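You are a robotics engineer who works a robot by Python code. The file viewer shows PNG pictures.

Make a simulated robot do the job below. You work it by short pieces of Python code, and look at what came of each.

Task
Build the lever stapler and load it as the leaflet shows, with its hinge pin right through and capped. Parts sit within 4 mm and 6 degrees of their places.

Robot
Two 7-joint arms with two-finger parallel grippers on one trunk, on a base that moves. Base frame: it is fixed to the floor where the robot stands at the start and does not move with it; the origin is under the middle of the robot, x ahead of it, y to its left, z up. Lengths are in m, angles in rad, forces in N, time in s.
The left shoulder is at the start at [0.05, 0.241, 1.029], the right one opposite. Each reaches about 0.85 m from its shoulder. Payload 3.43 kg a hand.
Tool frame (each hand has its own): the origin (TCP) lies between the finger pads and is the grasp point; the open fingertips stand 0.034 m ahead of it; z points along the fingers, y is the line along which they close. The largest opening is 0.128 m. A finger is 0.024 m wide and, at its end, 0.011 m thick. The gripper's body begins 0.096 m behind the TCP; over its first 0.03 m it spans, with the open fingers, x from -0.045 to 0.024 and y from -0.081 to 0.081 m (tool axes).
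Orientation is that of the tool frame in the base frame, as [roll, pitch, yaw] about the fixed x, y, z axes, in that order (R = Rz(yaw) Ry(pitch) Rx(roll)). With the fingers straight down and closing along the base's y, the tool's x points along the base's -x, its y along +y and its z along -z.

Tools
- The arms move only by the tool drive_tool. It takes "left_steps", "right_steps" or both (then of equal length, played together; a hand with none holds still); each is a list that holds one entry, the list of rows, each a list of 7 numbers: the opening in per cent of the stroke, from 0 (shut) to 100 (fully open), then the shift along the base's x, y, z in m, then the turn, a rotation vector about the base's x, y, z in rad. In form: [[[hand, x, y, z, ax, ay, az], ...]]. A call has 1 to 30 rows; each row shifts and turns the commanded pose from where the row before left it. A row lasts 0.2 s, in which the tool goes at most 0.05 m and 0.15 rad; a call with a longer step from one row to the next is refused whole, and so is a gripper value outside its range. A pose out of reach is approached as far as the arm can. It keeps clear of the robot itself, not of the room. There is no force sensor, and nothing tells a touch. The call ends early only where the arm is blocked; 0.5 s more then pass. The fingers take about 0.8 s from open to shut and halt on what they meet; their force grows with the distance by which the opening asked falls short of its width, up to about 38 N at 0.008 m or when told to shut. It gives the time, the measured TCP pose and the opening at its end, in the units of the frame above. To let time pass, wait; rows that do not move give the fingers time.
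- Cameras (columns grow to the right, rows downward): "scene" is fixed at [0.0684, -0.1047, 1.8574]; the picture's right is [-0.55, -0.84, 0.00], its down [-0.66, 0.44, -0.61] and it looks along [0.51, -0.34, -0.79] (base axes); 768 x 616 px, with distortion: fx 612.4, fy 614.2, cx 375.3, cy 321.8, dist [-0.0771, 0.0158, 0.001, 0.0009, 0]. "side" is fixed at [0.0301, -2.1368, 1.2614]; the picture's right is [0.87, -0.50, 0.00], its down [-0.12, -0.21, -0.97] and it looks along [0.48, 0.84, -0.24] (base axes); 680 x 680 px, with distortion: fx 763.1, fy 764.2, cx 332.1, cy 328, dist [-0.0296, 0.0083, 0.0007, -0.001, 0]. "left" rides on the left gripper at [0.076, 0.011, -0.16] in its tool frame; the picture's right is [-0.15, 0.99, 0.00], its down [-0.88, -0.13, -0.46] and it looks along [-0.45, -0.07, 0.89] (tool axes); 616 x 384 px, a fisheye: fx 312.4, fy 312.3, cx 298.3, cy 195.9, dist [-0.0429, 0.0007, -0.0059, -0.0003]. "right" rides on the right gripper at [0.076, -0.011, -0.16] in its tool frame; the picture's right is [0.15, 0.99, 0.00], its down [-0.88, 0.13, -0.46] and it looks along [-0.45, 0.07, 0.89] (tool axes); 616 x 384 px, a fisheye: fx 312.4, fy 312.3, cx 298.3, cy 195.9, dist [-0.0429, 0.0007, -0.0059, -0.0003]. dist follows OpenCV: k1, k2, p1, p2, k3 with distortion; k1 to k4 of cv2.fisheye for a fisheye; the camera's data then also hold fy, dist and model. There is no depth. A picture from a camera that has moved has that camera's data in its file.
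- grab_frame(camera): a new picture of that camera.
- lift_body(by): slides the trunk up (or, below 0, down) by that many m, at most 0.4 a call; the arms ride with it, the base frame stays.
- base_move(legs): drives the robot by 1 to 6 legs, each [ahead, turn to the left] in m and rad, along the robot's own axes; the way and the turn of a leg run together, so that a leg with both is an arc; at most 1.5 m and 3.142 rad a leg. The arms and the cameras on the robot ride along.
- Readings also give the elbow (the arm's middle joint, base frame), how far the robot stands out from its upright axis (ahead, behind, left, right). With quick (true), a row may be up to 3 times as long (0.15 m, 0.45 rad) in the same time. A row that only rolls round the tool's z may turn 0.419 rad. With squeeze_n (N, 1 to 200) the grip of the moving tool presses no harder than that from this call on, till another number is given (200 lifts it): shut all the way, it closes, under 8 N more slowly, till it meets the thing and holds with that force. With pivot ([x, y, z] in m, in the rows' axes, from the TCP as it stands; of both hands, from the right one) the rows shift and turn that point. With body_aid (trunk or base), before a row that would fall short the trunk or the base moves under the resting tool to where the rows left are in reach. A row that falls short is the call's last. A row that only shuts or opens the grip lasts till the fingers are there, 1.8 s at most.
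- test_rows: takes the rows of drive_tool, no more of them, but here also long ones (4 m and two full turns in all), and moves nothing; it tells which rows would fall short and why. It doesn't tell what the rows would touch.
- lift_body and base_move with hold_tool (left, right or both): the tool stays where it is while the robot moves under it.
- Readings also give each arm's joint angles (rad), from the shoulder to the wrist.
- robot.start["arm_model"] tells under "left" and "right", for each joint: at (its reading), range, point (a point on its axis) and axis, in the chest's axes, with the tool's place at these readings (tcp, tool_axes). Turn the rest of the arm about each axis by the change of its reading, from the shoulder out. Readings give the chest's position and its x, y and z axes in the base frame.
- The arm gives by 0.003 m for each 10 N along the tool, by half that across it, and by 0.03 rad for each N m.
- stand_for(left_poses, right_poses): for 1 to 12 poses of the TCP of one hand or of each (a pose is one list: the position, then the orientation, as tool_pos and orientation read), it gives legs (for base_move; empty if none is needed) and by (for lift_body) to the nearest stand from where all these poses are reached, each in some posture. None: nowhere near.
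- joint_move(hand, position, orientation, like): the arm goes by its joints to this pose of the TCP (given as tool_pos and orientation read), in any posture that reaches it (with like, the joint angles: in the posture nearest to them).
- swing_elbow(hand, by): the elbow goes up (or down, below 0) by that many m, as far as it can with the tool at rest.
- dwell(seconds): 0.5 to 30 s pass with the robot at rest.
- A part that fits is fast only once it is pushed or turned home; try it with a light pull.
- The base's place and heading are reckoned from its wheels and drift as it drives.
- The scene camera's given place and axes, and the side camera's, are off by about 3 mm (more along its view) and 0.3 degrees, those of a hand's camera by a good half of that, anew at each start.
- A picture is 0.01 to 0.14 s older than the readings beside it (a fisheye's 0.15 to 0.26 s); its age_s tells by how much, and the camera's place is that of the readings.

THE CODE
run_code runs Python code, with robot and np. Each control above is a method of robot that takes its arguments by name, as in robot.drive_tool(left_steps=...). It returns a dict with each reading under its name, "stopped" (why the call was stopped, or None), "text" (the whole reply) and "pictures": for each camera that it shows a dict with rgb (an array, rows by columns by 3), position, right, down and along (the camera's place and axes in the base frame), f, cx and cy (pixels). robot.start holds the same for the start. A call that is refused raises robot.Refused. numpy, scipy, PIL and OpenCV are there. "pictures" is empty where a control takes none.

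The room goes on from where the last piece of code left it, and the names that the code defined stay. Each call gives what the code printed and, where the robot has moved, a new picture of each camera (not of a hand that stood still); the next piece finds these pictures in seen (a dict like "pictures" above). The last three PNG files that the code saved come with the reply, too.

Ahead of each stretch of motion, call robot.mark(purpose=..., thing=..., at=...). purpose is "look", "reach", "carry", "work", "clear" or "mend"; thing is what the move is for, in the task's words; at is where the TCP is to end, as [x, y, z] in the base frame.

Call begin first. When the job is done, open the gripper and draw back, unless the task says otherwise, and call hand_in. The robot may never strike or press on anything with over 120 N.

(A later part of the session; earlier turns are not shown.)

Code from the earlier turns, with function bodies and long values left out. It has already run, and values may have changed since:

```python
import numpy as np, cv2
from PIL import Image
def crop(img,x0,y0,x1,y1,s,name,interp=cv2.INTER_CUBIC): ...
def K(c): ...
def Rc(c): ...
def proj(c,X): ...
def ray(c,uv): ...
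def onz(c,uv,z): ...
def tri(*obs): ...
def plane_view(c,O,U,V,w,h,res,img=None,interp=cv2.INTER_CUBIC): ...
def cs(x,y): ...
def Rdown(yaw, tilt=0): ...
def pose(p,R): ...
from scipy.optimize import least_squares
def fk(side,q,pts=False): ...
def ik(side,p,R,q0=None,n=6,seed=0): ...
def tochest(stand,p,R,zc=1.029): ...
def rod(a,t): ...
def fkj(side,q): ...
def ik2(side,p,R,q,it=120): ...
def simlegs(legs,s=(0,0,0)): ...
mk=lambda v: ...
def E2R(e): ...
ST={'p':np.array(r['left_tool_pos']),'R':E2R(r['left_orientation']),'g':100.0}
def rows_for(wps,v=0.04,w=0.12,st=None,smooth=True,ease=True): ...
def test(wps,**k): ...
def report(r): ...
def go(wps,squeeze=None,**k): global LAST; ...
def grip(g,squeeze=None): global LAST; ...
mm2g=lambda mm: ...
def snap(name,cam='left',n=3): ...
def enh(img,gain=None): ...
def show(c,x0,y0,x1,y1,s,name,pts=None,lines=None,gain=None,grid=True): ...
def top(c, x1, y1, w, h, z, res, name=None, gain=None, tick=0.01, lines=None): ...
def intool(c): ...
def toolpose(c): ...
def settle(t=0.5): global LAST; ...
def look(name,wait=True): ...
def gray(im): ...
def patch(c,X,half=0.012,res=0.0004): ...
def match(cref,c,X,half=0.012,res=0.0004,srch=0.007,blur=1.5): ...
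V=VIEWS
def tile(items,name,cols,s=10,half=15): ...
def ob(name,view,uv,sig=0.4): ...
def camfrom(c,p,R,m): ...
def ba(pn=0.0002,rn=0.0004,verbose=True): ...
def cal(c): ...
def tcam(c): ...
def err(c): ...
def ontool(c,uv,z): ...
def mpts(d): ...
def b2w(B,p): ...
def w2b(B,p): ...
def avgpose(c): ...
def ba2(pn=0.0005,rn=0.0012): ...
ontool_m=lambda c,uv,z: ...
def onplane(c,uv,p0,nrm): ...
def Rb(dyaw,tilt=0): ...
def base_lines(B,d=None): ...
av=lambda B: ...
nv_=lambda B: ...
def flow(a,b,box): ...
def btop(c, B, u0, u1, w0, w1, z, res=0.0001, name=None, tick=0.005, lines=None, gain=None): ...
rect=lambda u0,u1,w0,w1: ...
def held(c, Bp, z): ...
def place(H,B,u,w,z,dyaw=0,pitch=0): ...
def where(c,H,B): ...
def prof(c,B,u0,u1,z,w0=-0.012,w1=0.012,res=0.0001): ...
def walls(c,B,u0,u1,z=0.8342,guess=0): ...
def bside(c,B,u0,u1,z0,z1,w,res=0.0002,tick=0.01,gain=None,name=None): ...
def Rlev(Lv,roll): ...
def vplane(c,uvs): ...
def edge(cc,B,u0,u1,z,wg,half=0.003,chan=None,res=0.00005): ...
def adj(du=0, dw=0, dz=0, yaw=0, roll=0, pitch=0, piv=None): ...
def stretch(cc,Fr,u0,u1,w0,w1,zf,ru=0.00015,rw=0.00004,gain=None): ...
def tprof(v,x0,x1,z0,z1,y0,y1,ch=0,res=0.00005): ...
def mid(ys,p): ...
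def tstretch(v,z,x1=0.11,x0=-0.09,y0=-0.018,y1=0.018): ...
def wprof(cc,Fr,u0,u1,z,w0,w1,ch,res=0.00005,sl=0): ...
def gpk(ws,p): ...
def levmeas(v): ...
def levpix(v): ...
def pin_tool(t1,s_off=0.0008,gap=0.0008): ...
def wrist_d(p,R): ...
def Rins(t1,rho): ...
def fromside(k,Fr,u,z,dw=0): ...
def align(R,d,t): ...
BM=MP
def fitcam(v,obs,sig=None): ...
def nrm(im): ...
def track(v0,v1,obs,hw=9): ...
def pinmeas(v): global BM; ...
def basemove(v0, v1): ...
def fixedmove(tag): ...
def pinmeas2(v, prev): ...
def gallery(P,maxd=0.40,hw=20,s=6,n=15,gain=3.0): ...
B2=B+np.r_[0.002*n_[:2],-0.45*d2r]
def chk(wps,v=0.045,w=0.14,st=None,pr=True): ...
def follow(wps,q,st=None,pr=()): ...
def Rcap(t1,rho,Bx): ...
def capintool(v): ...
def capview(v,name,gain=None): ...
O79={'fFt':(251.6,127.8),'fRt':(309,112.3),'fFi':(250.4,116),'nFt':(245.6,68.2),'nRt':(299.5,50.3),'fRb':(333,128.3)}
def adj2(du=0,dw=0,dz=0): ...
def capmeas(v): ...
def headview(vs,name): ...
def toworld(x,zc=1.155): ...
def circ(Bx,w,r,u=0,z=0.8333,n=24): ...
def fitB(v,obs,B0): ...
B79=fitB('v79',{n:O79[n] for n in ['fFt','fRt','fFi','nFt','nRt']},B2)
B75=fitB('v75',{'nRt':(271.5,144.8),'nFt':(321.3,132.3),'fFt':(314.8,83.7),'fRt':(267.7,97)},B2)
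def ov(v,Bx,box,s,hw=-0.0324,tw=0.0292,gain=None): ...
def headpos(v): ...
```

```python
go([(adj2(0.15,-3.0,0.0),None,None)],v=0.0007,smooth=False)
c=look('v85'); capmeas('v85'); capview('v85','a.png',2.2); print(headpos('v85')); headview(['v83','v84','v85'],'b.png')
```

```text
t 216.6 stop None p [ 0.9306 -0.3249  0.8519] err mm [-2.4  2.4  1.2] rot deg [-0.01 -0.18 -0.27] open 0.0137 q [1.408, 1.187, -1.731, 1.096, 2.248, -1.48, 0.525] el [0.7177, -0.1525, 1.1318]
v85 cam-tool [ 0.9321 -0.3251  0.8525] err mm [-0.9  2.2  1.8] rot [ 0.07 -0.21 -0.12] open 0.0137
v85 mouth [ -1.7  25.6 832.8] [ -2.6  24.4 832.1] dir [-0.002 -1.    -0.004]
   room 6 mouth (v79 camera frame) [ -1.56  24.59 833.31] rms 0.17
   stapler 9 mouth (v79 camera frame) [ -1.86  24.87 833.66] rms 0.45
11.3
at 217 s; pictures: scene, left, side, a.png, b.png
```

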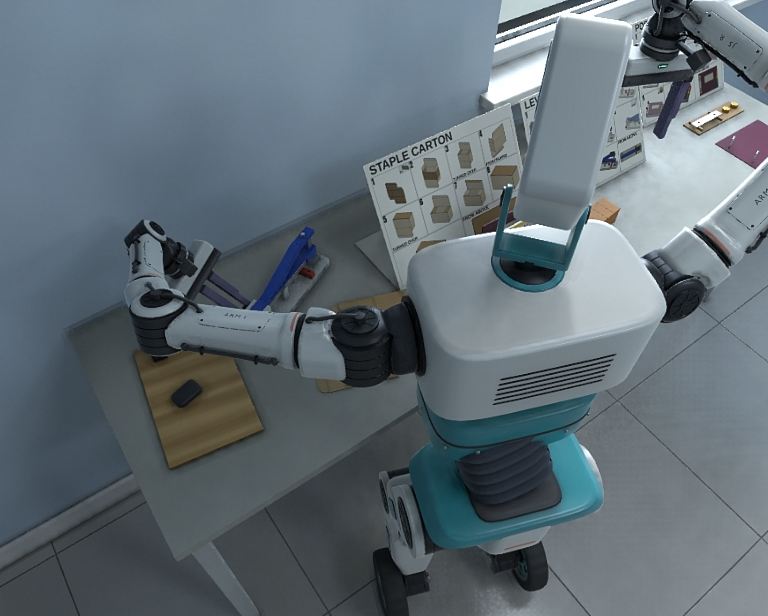

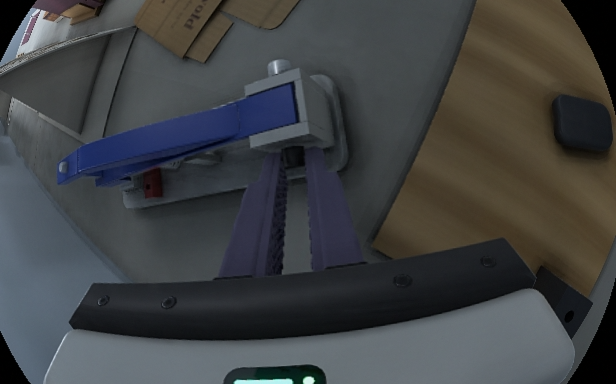

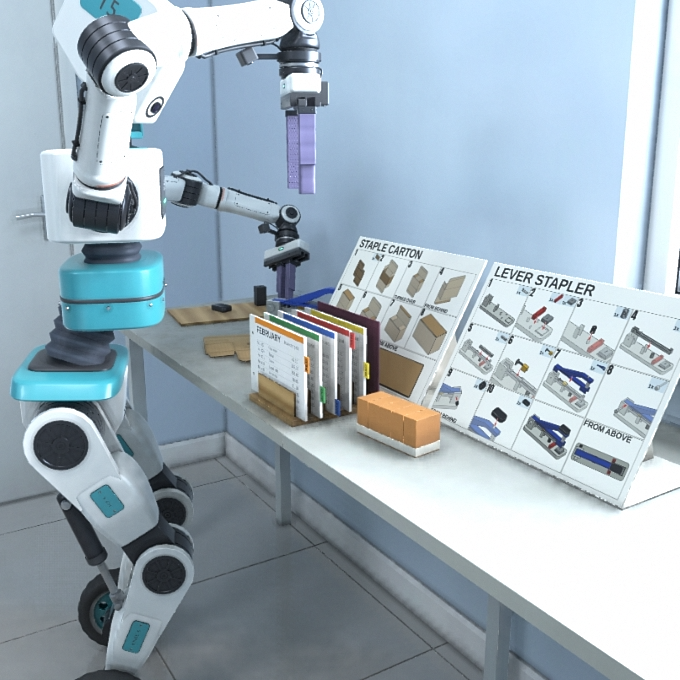

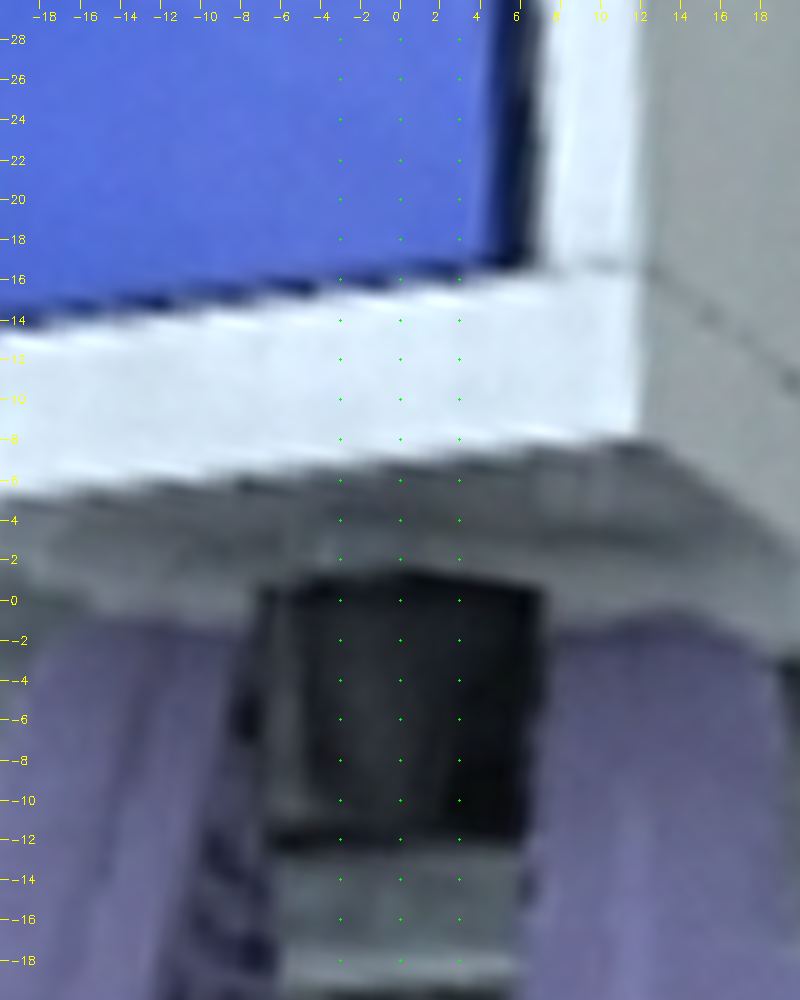

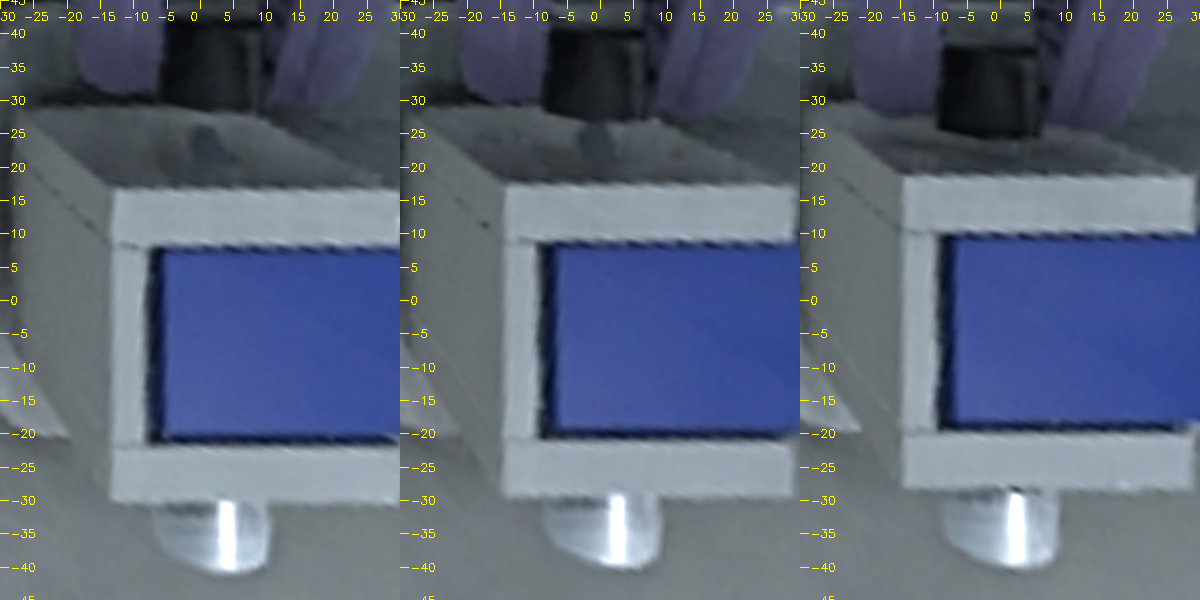

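```python
go([(adj2(0.6,-1.9,0.15),None,None)],v=0.0006,smooth=False)
c=look('v86'); capmeas('v86'); capview('v86','a.png',2.2); print(headpos('v86')); headview(['v84','v85','v86'],'b.png')
```

```text
t 218.2 stop None p [ 0.9292 -0.3279  0.8522] err mm [-2.4  0.8  1.3] rot deg [-0.   -0.18 -0.16] open 0.0137 q [1.41, 1.192, -1.73, 1.107, 2.246, -1.477, 0.532] el [0.7188, -0.1542, 1.132]
v86 cam-tool [ 0.9297 -0.3288  0.8526] err mm [-1.9 -0.1  1.7] rot [-0.14 -0.15 -0.12] open 0.0137
v86 mouth [  0.7  21.7 832.9] [ -0.4  21.6 832.5] dir [-0.002 -1.    -0.001]
   room 6 mouth (v79 camera frame) [ -0.75  22.9  834.17] rms 0.18
   stapler 9 mouth (v79 camera frame) [ -0.79  23.1  834.21] rms 0.43
11.55
at 219 s; pictures: scene, side, a.png, b.png
```

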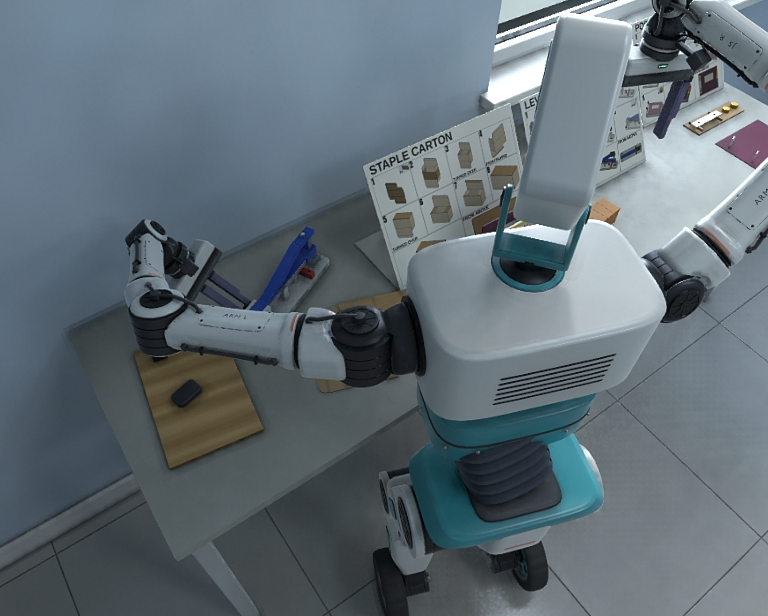

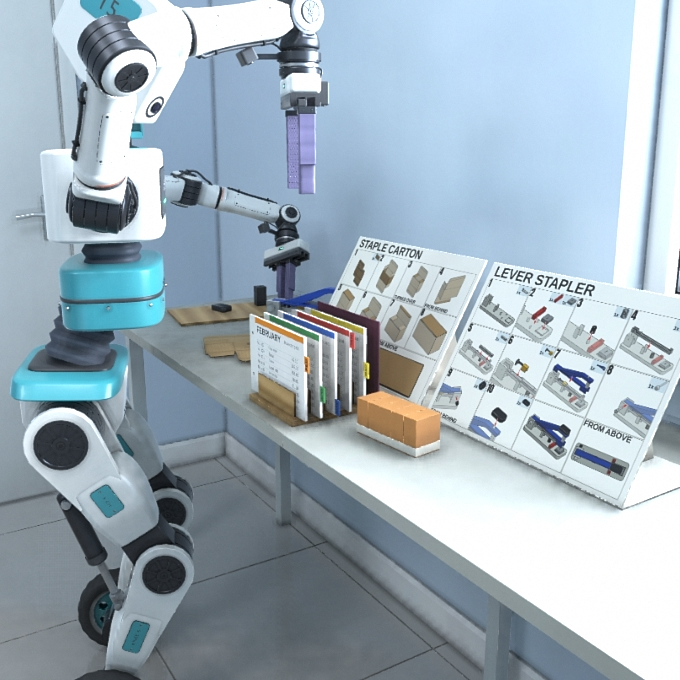

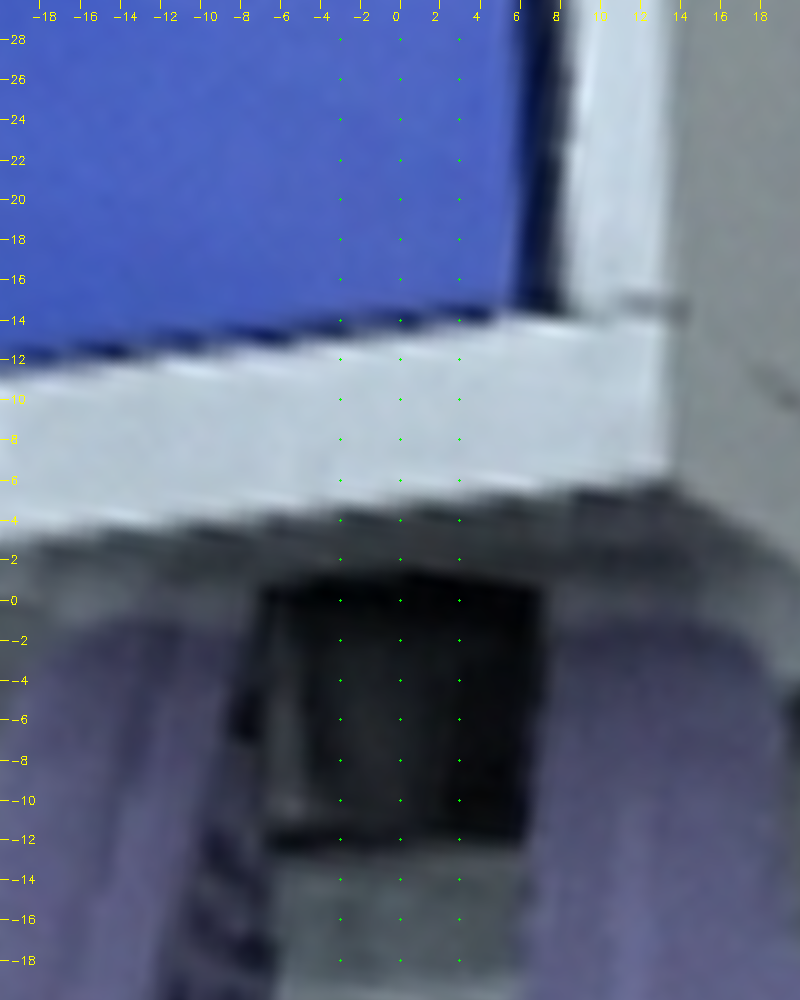

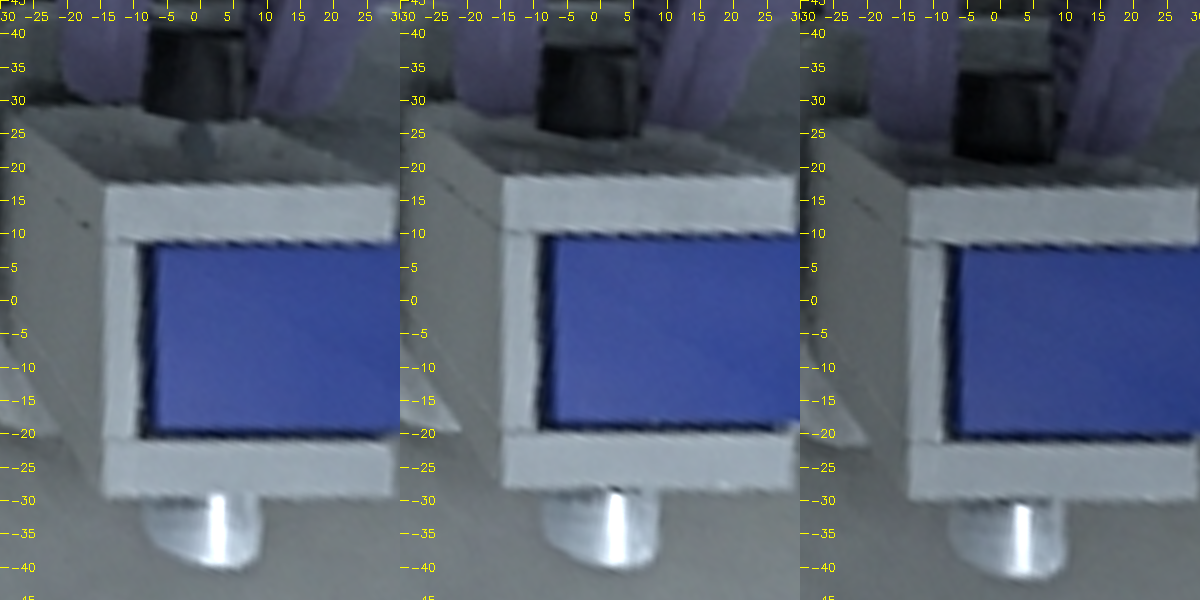

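```python
robot.mark(purpose='carry',thing='cap',at=list(map(float,adj2(0,-1.6,-0.2))))
go([(adj2(0.0,-1.6,-0.3),None,None)],v=0.0006,smooth=False)
c=look('v87'); capmeas('v87'); capview('v87','a.png',2.2); print(headpos('v87')); headview(['v85','v86','v87'],'b.png')
```

```text
t 219.8 stop None p [ 0.9292 -0.3292  0.851 ] err mm [-1.   0.3  0.4] rot deg [-0.02 -0.31  0.04] open 0.0137 q [1.407, 1.196, -1.73, 1.115, 2.246, -1.471, 0.534] el [0.7166, -0.1547, 1.1323]
v87 cam-tool [ 0.9294 -0.3278  0.8514] err mm [-0.8  1.7  0.8] rot [ 0.11 -0.23  0.01] open 0.0137
v87 mouth [ -0.4  22.  831.6] [  0.7  21.1 831.3] dir [ 0.    -1.    -0.004]
   room 6 mouth (v79 camera frame) [ -0.83  21.96 833.13] rms 0.16
   stapler 9 mouth (v79 camera frame) [ -0.88  22.03 833.01] rms 0.41
11.5
at 220 s; pictures: scene, side, a.png, b.png
```

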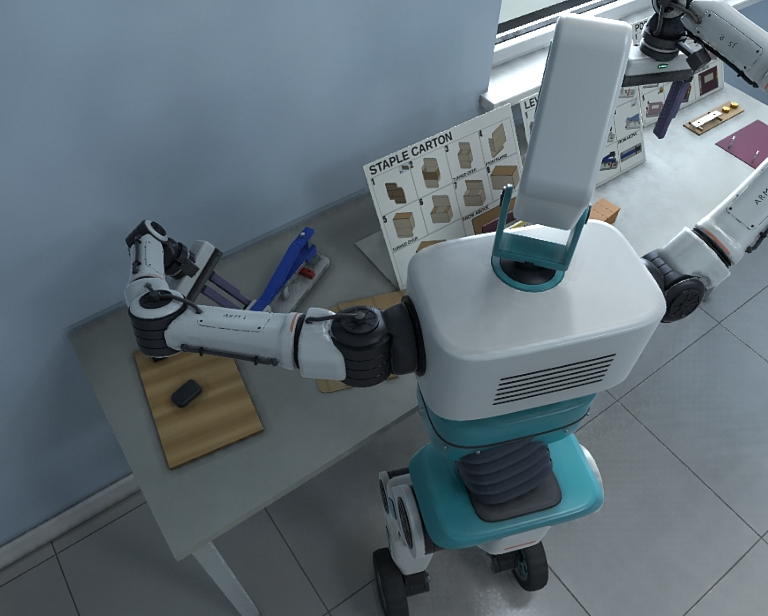

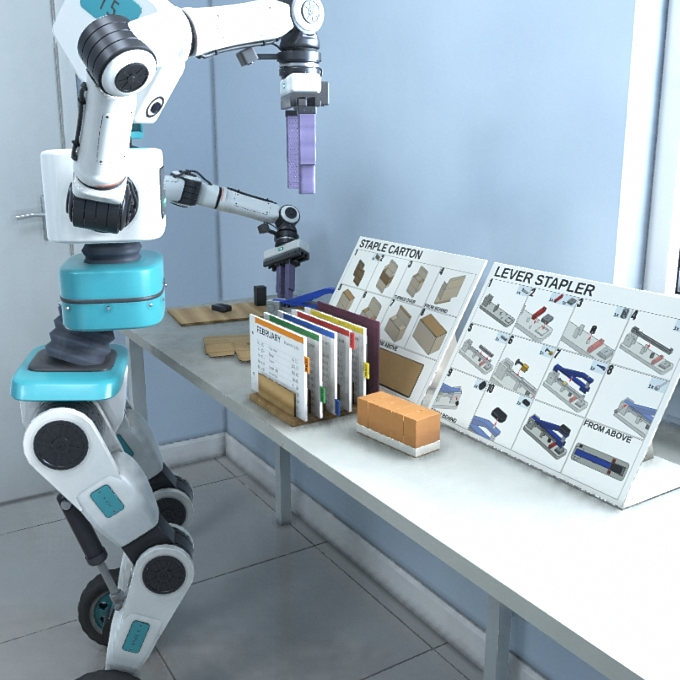

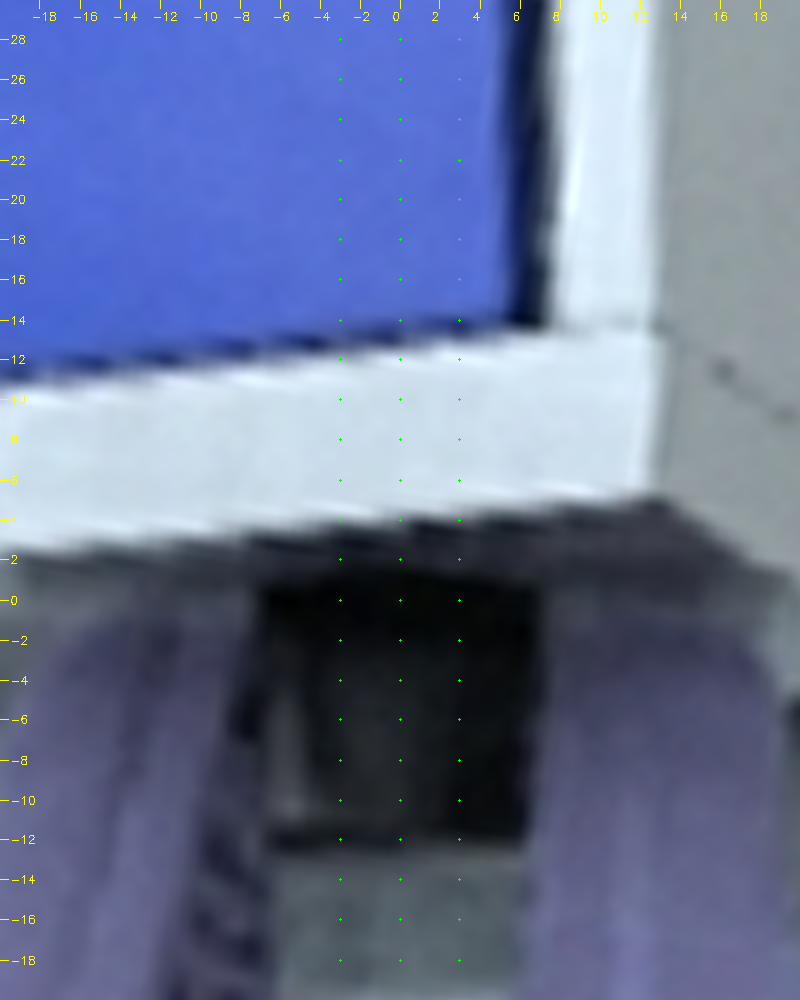

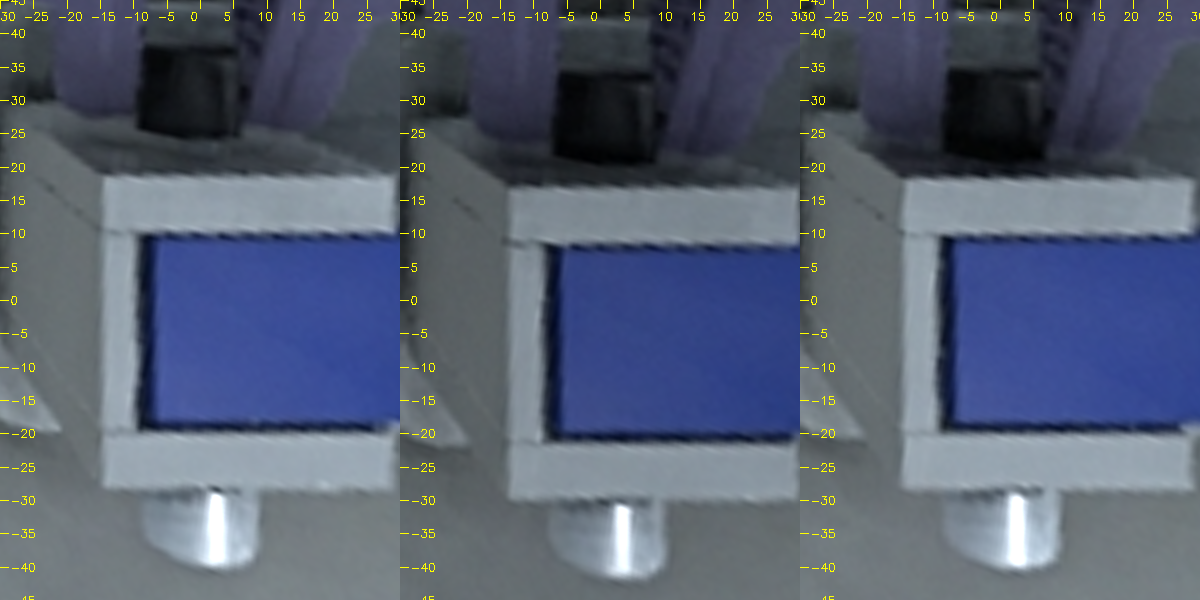

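```python
p1=ST['p']-0.03*ST['R'][:,2]+[0,0,0.018]
robot.mark(purpose='clear',thing='cap',at=list(map(float,p1)))
grip(mm2g(25))
c=look('v88',wait=False); capview('v88','a.png',2.2); print(headpos('v88')); capmeas('v88')
Rpin=Rdown(B2[2],0); ppin=b2w(B2,[-0.0005,-0.0013,0.8333+0.026])
wps=[(p1,None,None),(ppin+[0,0,0.052],Rpin,mm2g(94)),(ppin+[0,0,0.03],Rpin,None),(ppin,Rpin,None)]
chk(wps)
```

```text
t 221.0 stop None p [ 0.9291 -0.3291  0.8509] err mm [-1.1  0.4  0.3] rot deg [-0.05 -0.2  -0.08] open 0.0247 q [1.407, 1.194, -1.73, 1.114, 2.246, -1.473, 0.534] el [0.7166, -0.1547, 1.1323]
v88 cam-tool [ 0.9292 -0.3278  0.8514] err mm [-0.9  1.7  0.8] rot [ 0.11 -0.22  0.01] open 0.0247
11.55
v88 mouth [ -0.5  21.8 831.6] [  0.6  21.1 831.2] dir [ 0.    -1.    -0.004]
   room 5 mouth (v79 camera frame) [ -1.13  22.05 832.8 ] rms 0.08
   stapler 9 mouth (v79 camera frame) [ -1.08  22.09 833.19] rms 0.35
15 rows; wrist 0.391 0.54 | every row is in reach
at 221 s; pictures: scene, left, side, a.png
```

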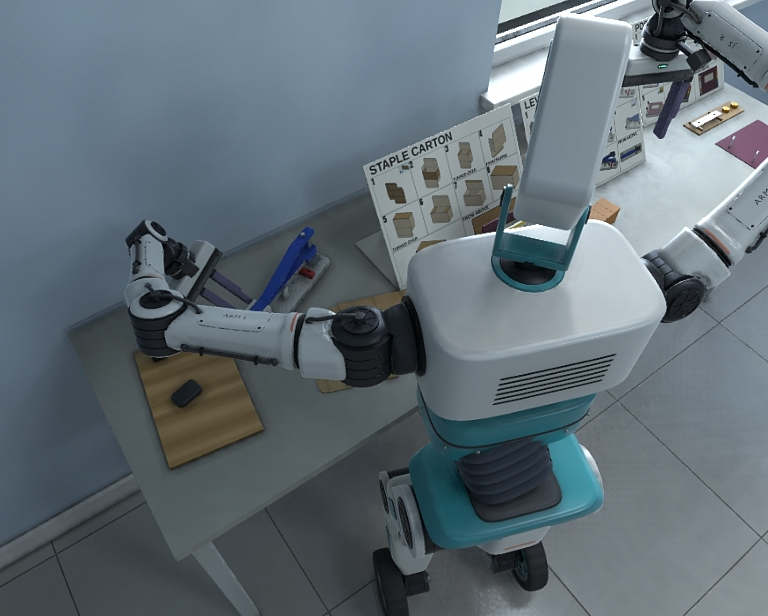

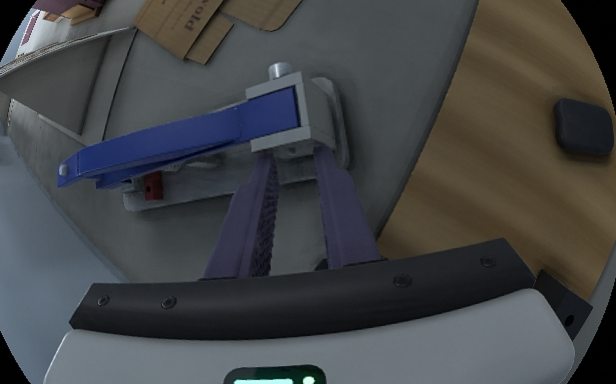

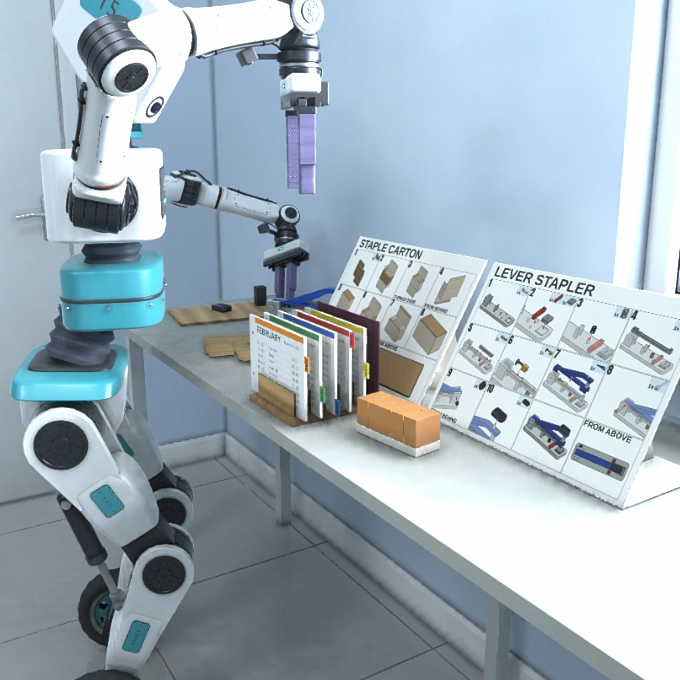

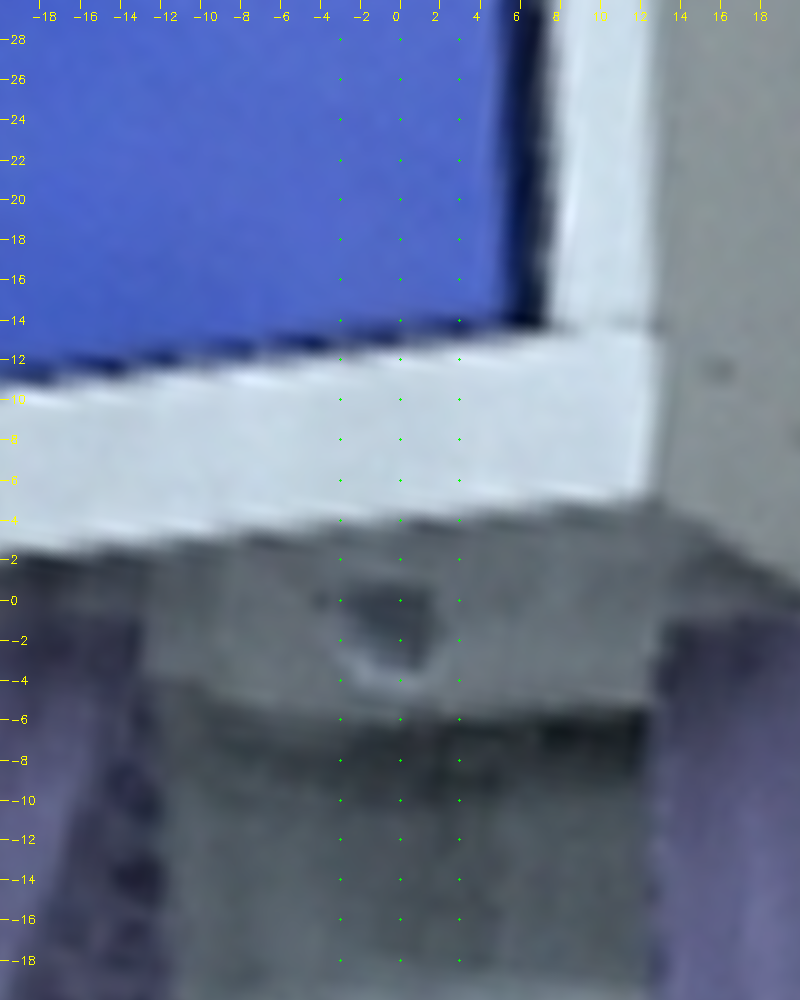

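```python
c=snap('v89',n=5); p_,R_=toolpose(c); c['cp']=p_; c['cR']=R_
show(c,270,120,370,290,6,'a.png',gain=2.2); k=cal('v89')
print('dark shape on table',onz(k,(323,266),0.788),w2b(B2,onz(k,(323,266),0.788)))
sc=snap('sc6','scene',n=5); show(sc,170,230,300,370,8,'b.png')
cs3=snap('sd13','side',n=5); show(cs3,235,270,335,325,12,'c.png')
print(np.abs(V['v89']['f32'][250:275,305:335]-V['v88']['f32'][250:275,305:335]).mean())
```

```text
dark shape on table [ 0.9866 -0.3131  0.788 ] [0.0061 0.1069 0.788 ]
1.620889
at 221 s; pictures: a.png, b.png, c.png
```

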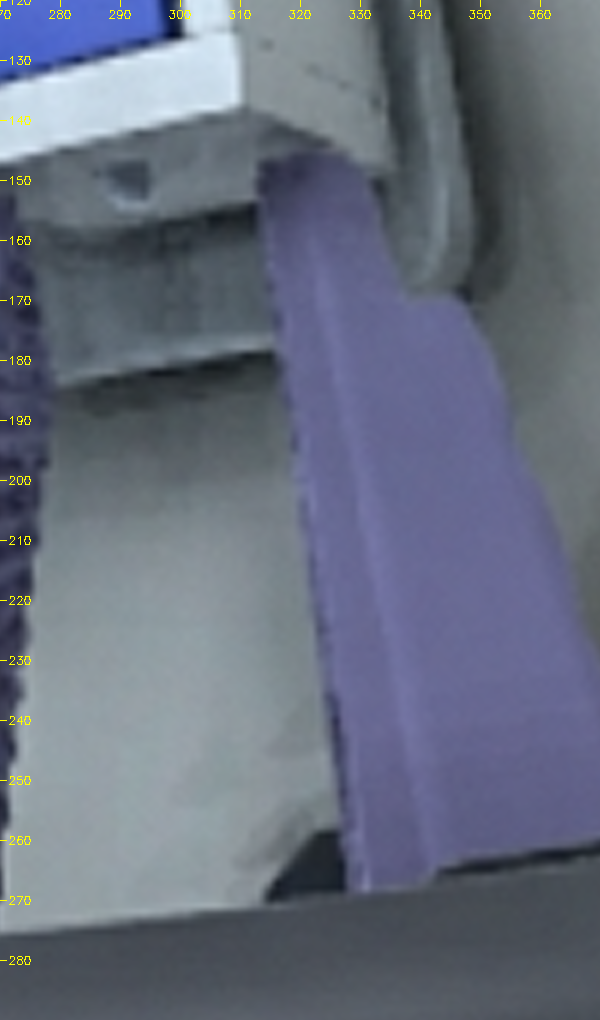

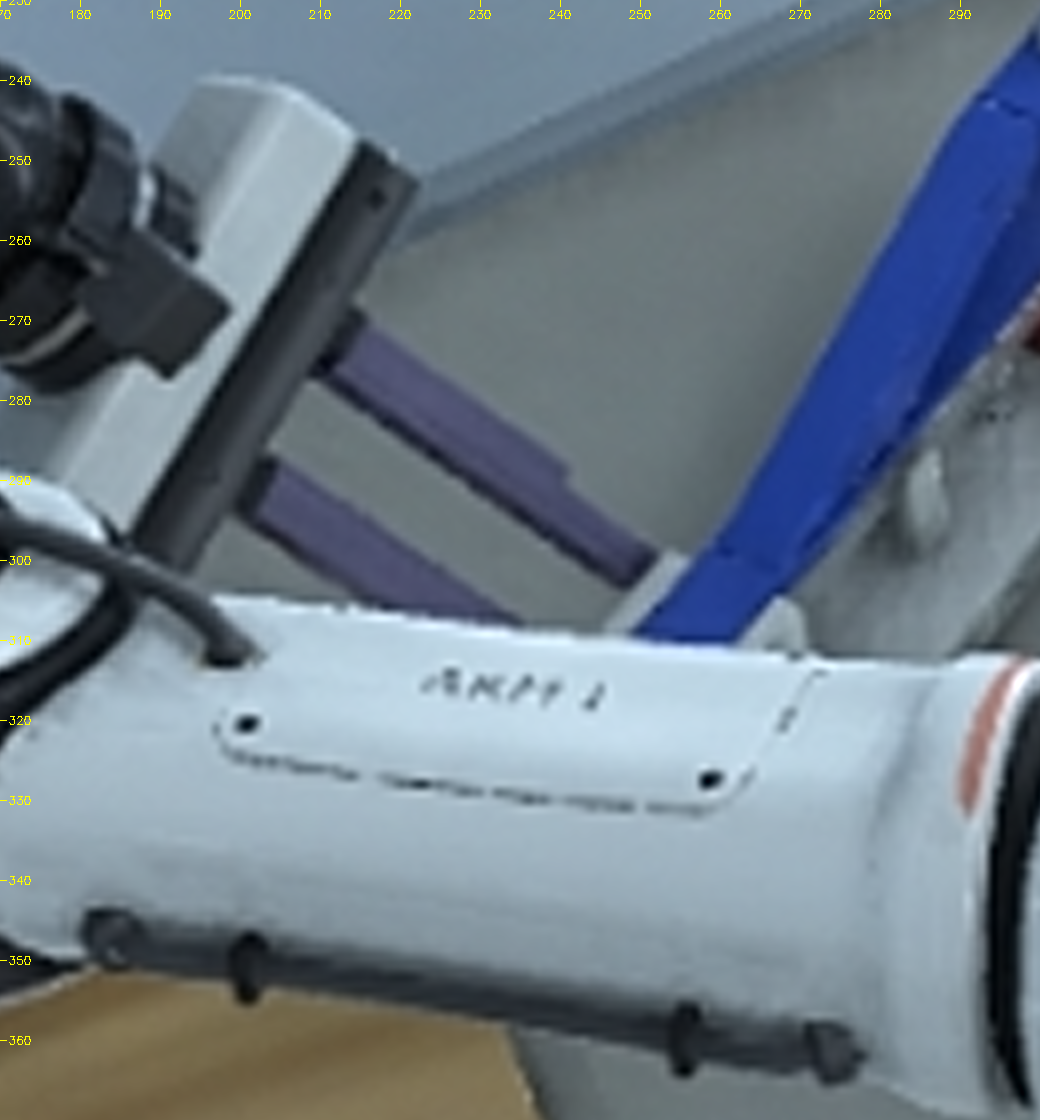

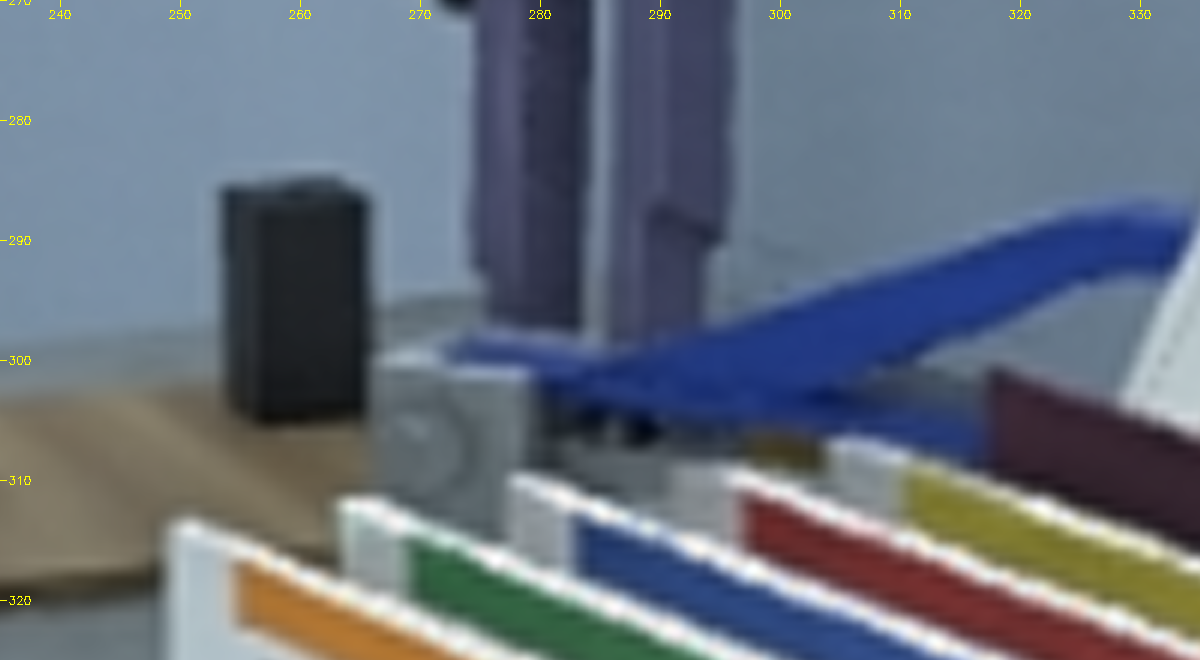

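```python
ERR=np.array([-0.0012,0.0015,0.0015])
Rpin=Rdown(B2[2],0); ppin=b2w(B2,[0.0165,-0.0057,0.8603])
robot.mark(purpose='mend',thing='hinge pin',at=list(map(float,ppin)))
p1=ST['p']-0.03*ST['R'][:,2]+[0,0,0.018]
wps=[(p1,None,None),(ppin-ERR+[0,0,0.048],Rpin,mm2g(86)),(ppin-ERR+[0,0,0.02],Rpin,None)]
chk(wps)
go(wps,v=0.02,w=0.13)
c=look('v90'); k=cal('v90')
show(c,0,0,616,384,2,'a.png')
Image.fromarray(np.hstack([btop(k,B2,-0.035,0.045,-0.06,0.06,z,res=0.00013) for z in [0.849,0.8333]])).save('b.png')
btop(k,B2,-0.03,0.04,0.075,0.145,0.788,res=0.0001,name='c.png')
```

```text
14 rows; wrist 0.395 0.54 | every row is in reach
t 226.0 stop None p [ 0.8923 -0.3745  0.8795] err mm [-0.6  1.6  0.7] rot deg [-0.06 -0.01 -0.36] open 0.0858 q [1.564, 1.26, -1.686, 1.861, 1.534, -1.452, -0.127] el [0.7045, -0.14, 1.1519]
v90 cam-tool [ 0.8916 -0.3747  0.8802] err mm [-1.3  1.5  1.4] rot [-0.13 -0.04 -0.25] open 0.0858
at 227 s; pictures: scene, left, side, a.png, b.png, c.png
```

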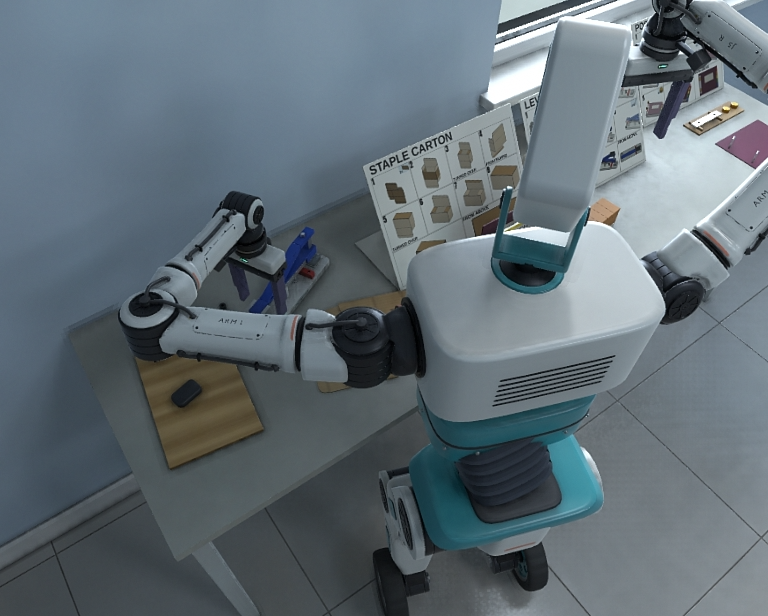

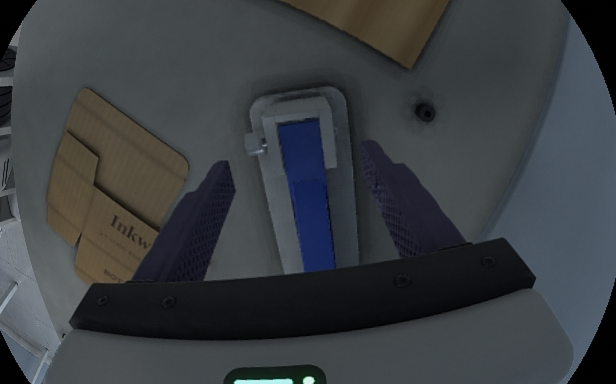

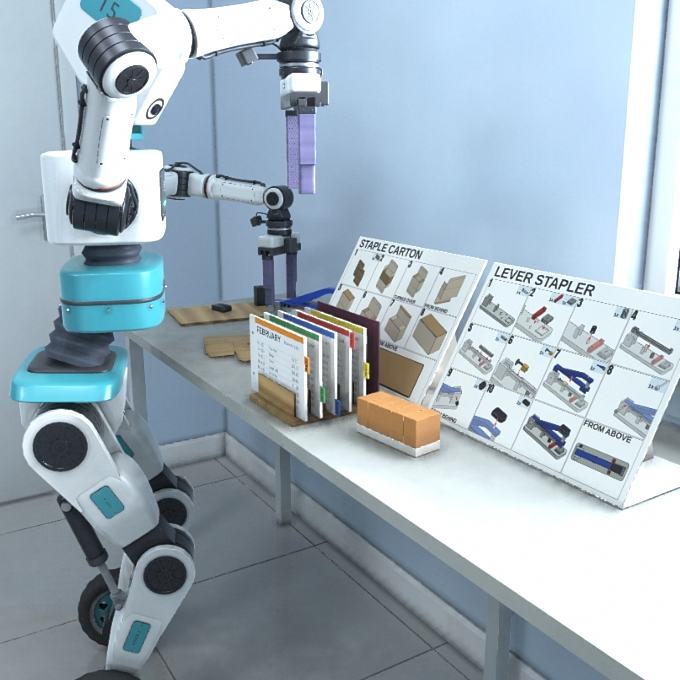

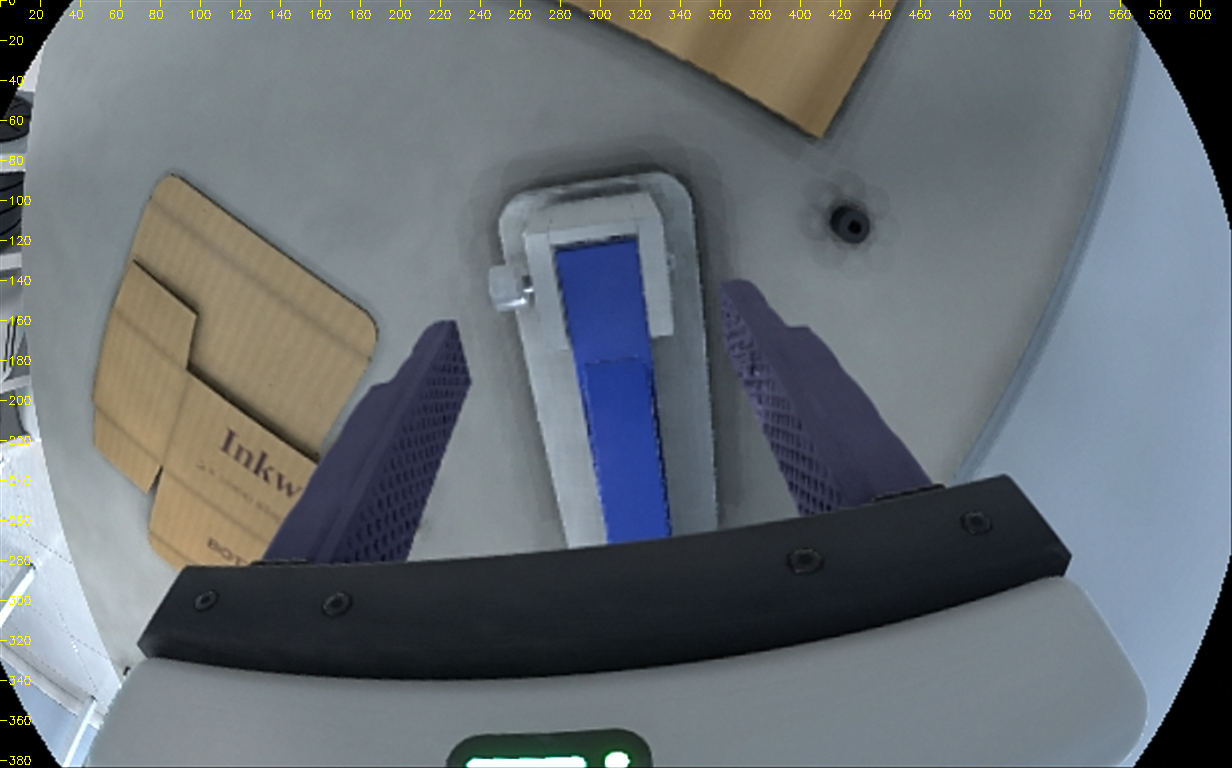

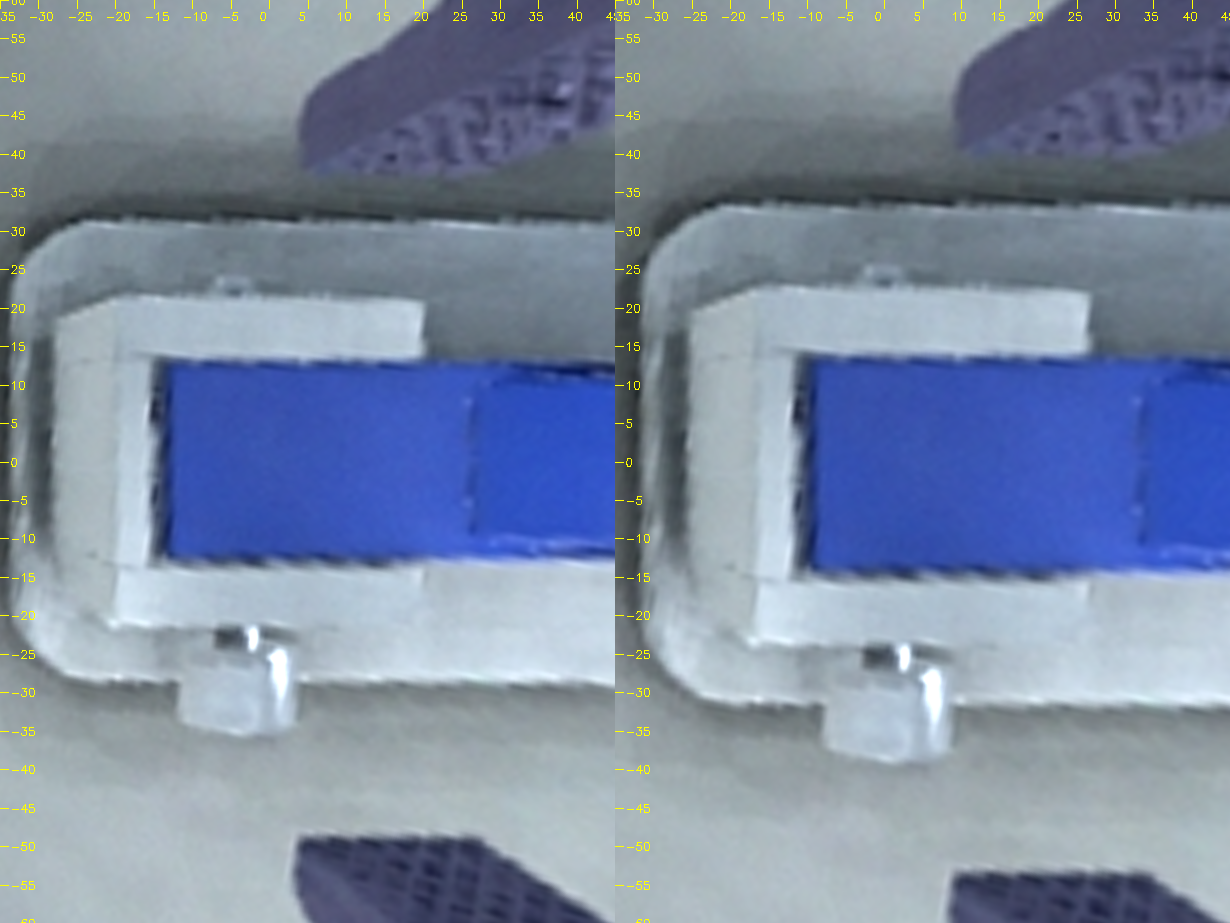

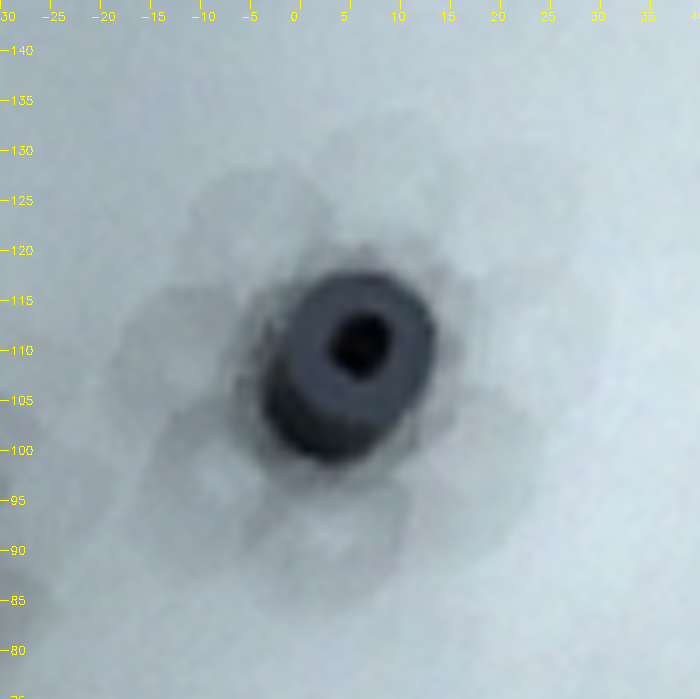

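```python
go([(adj2(0.5,0,-19.6),None,mm2g(78))],v=0.008)
c=look('v91'); k=cal('v91')
Image.fromarray(np.hstack([btop(k,B2,-0.035,0.045,-0.06,0.06,z,res=0.00013) for z in [0.8333,c['cp'][2]-0.034]])).save('b.png')
print(w2b(B2,c['cp']),w2b(B2,c['tp']))
```

```text
t 228.1 stop None p [ 0.8918 -0.3765  0.8596] err mm [-1.4  0.1  0.4] rot deg [-0.06 -0.01 -0.36] open 0.0828 q [1.522, 1.25, -1.7, 1.852, 1.506, -1.407, -0.122] el [0.7073, -0.1429, 1.145]
v91 cam-tool [ 0.8913 -0.376   0.8609] err mm [-1.9  0.5  1.7] rot [-0.02 -0.02 -0.2 ] open 0.0776
[ 0.0175 -0.0068  0.8609] [ 0.0182 -0.0065  0.8596]
at 229 s; pictures: scene, left, side, b.png
```

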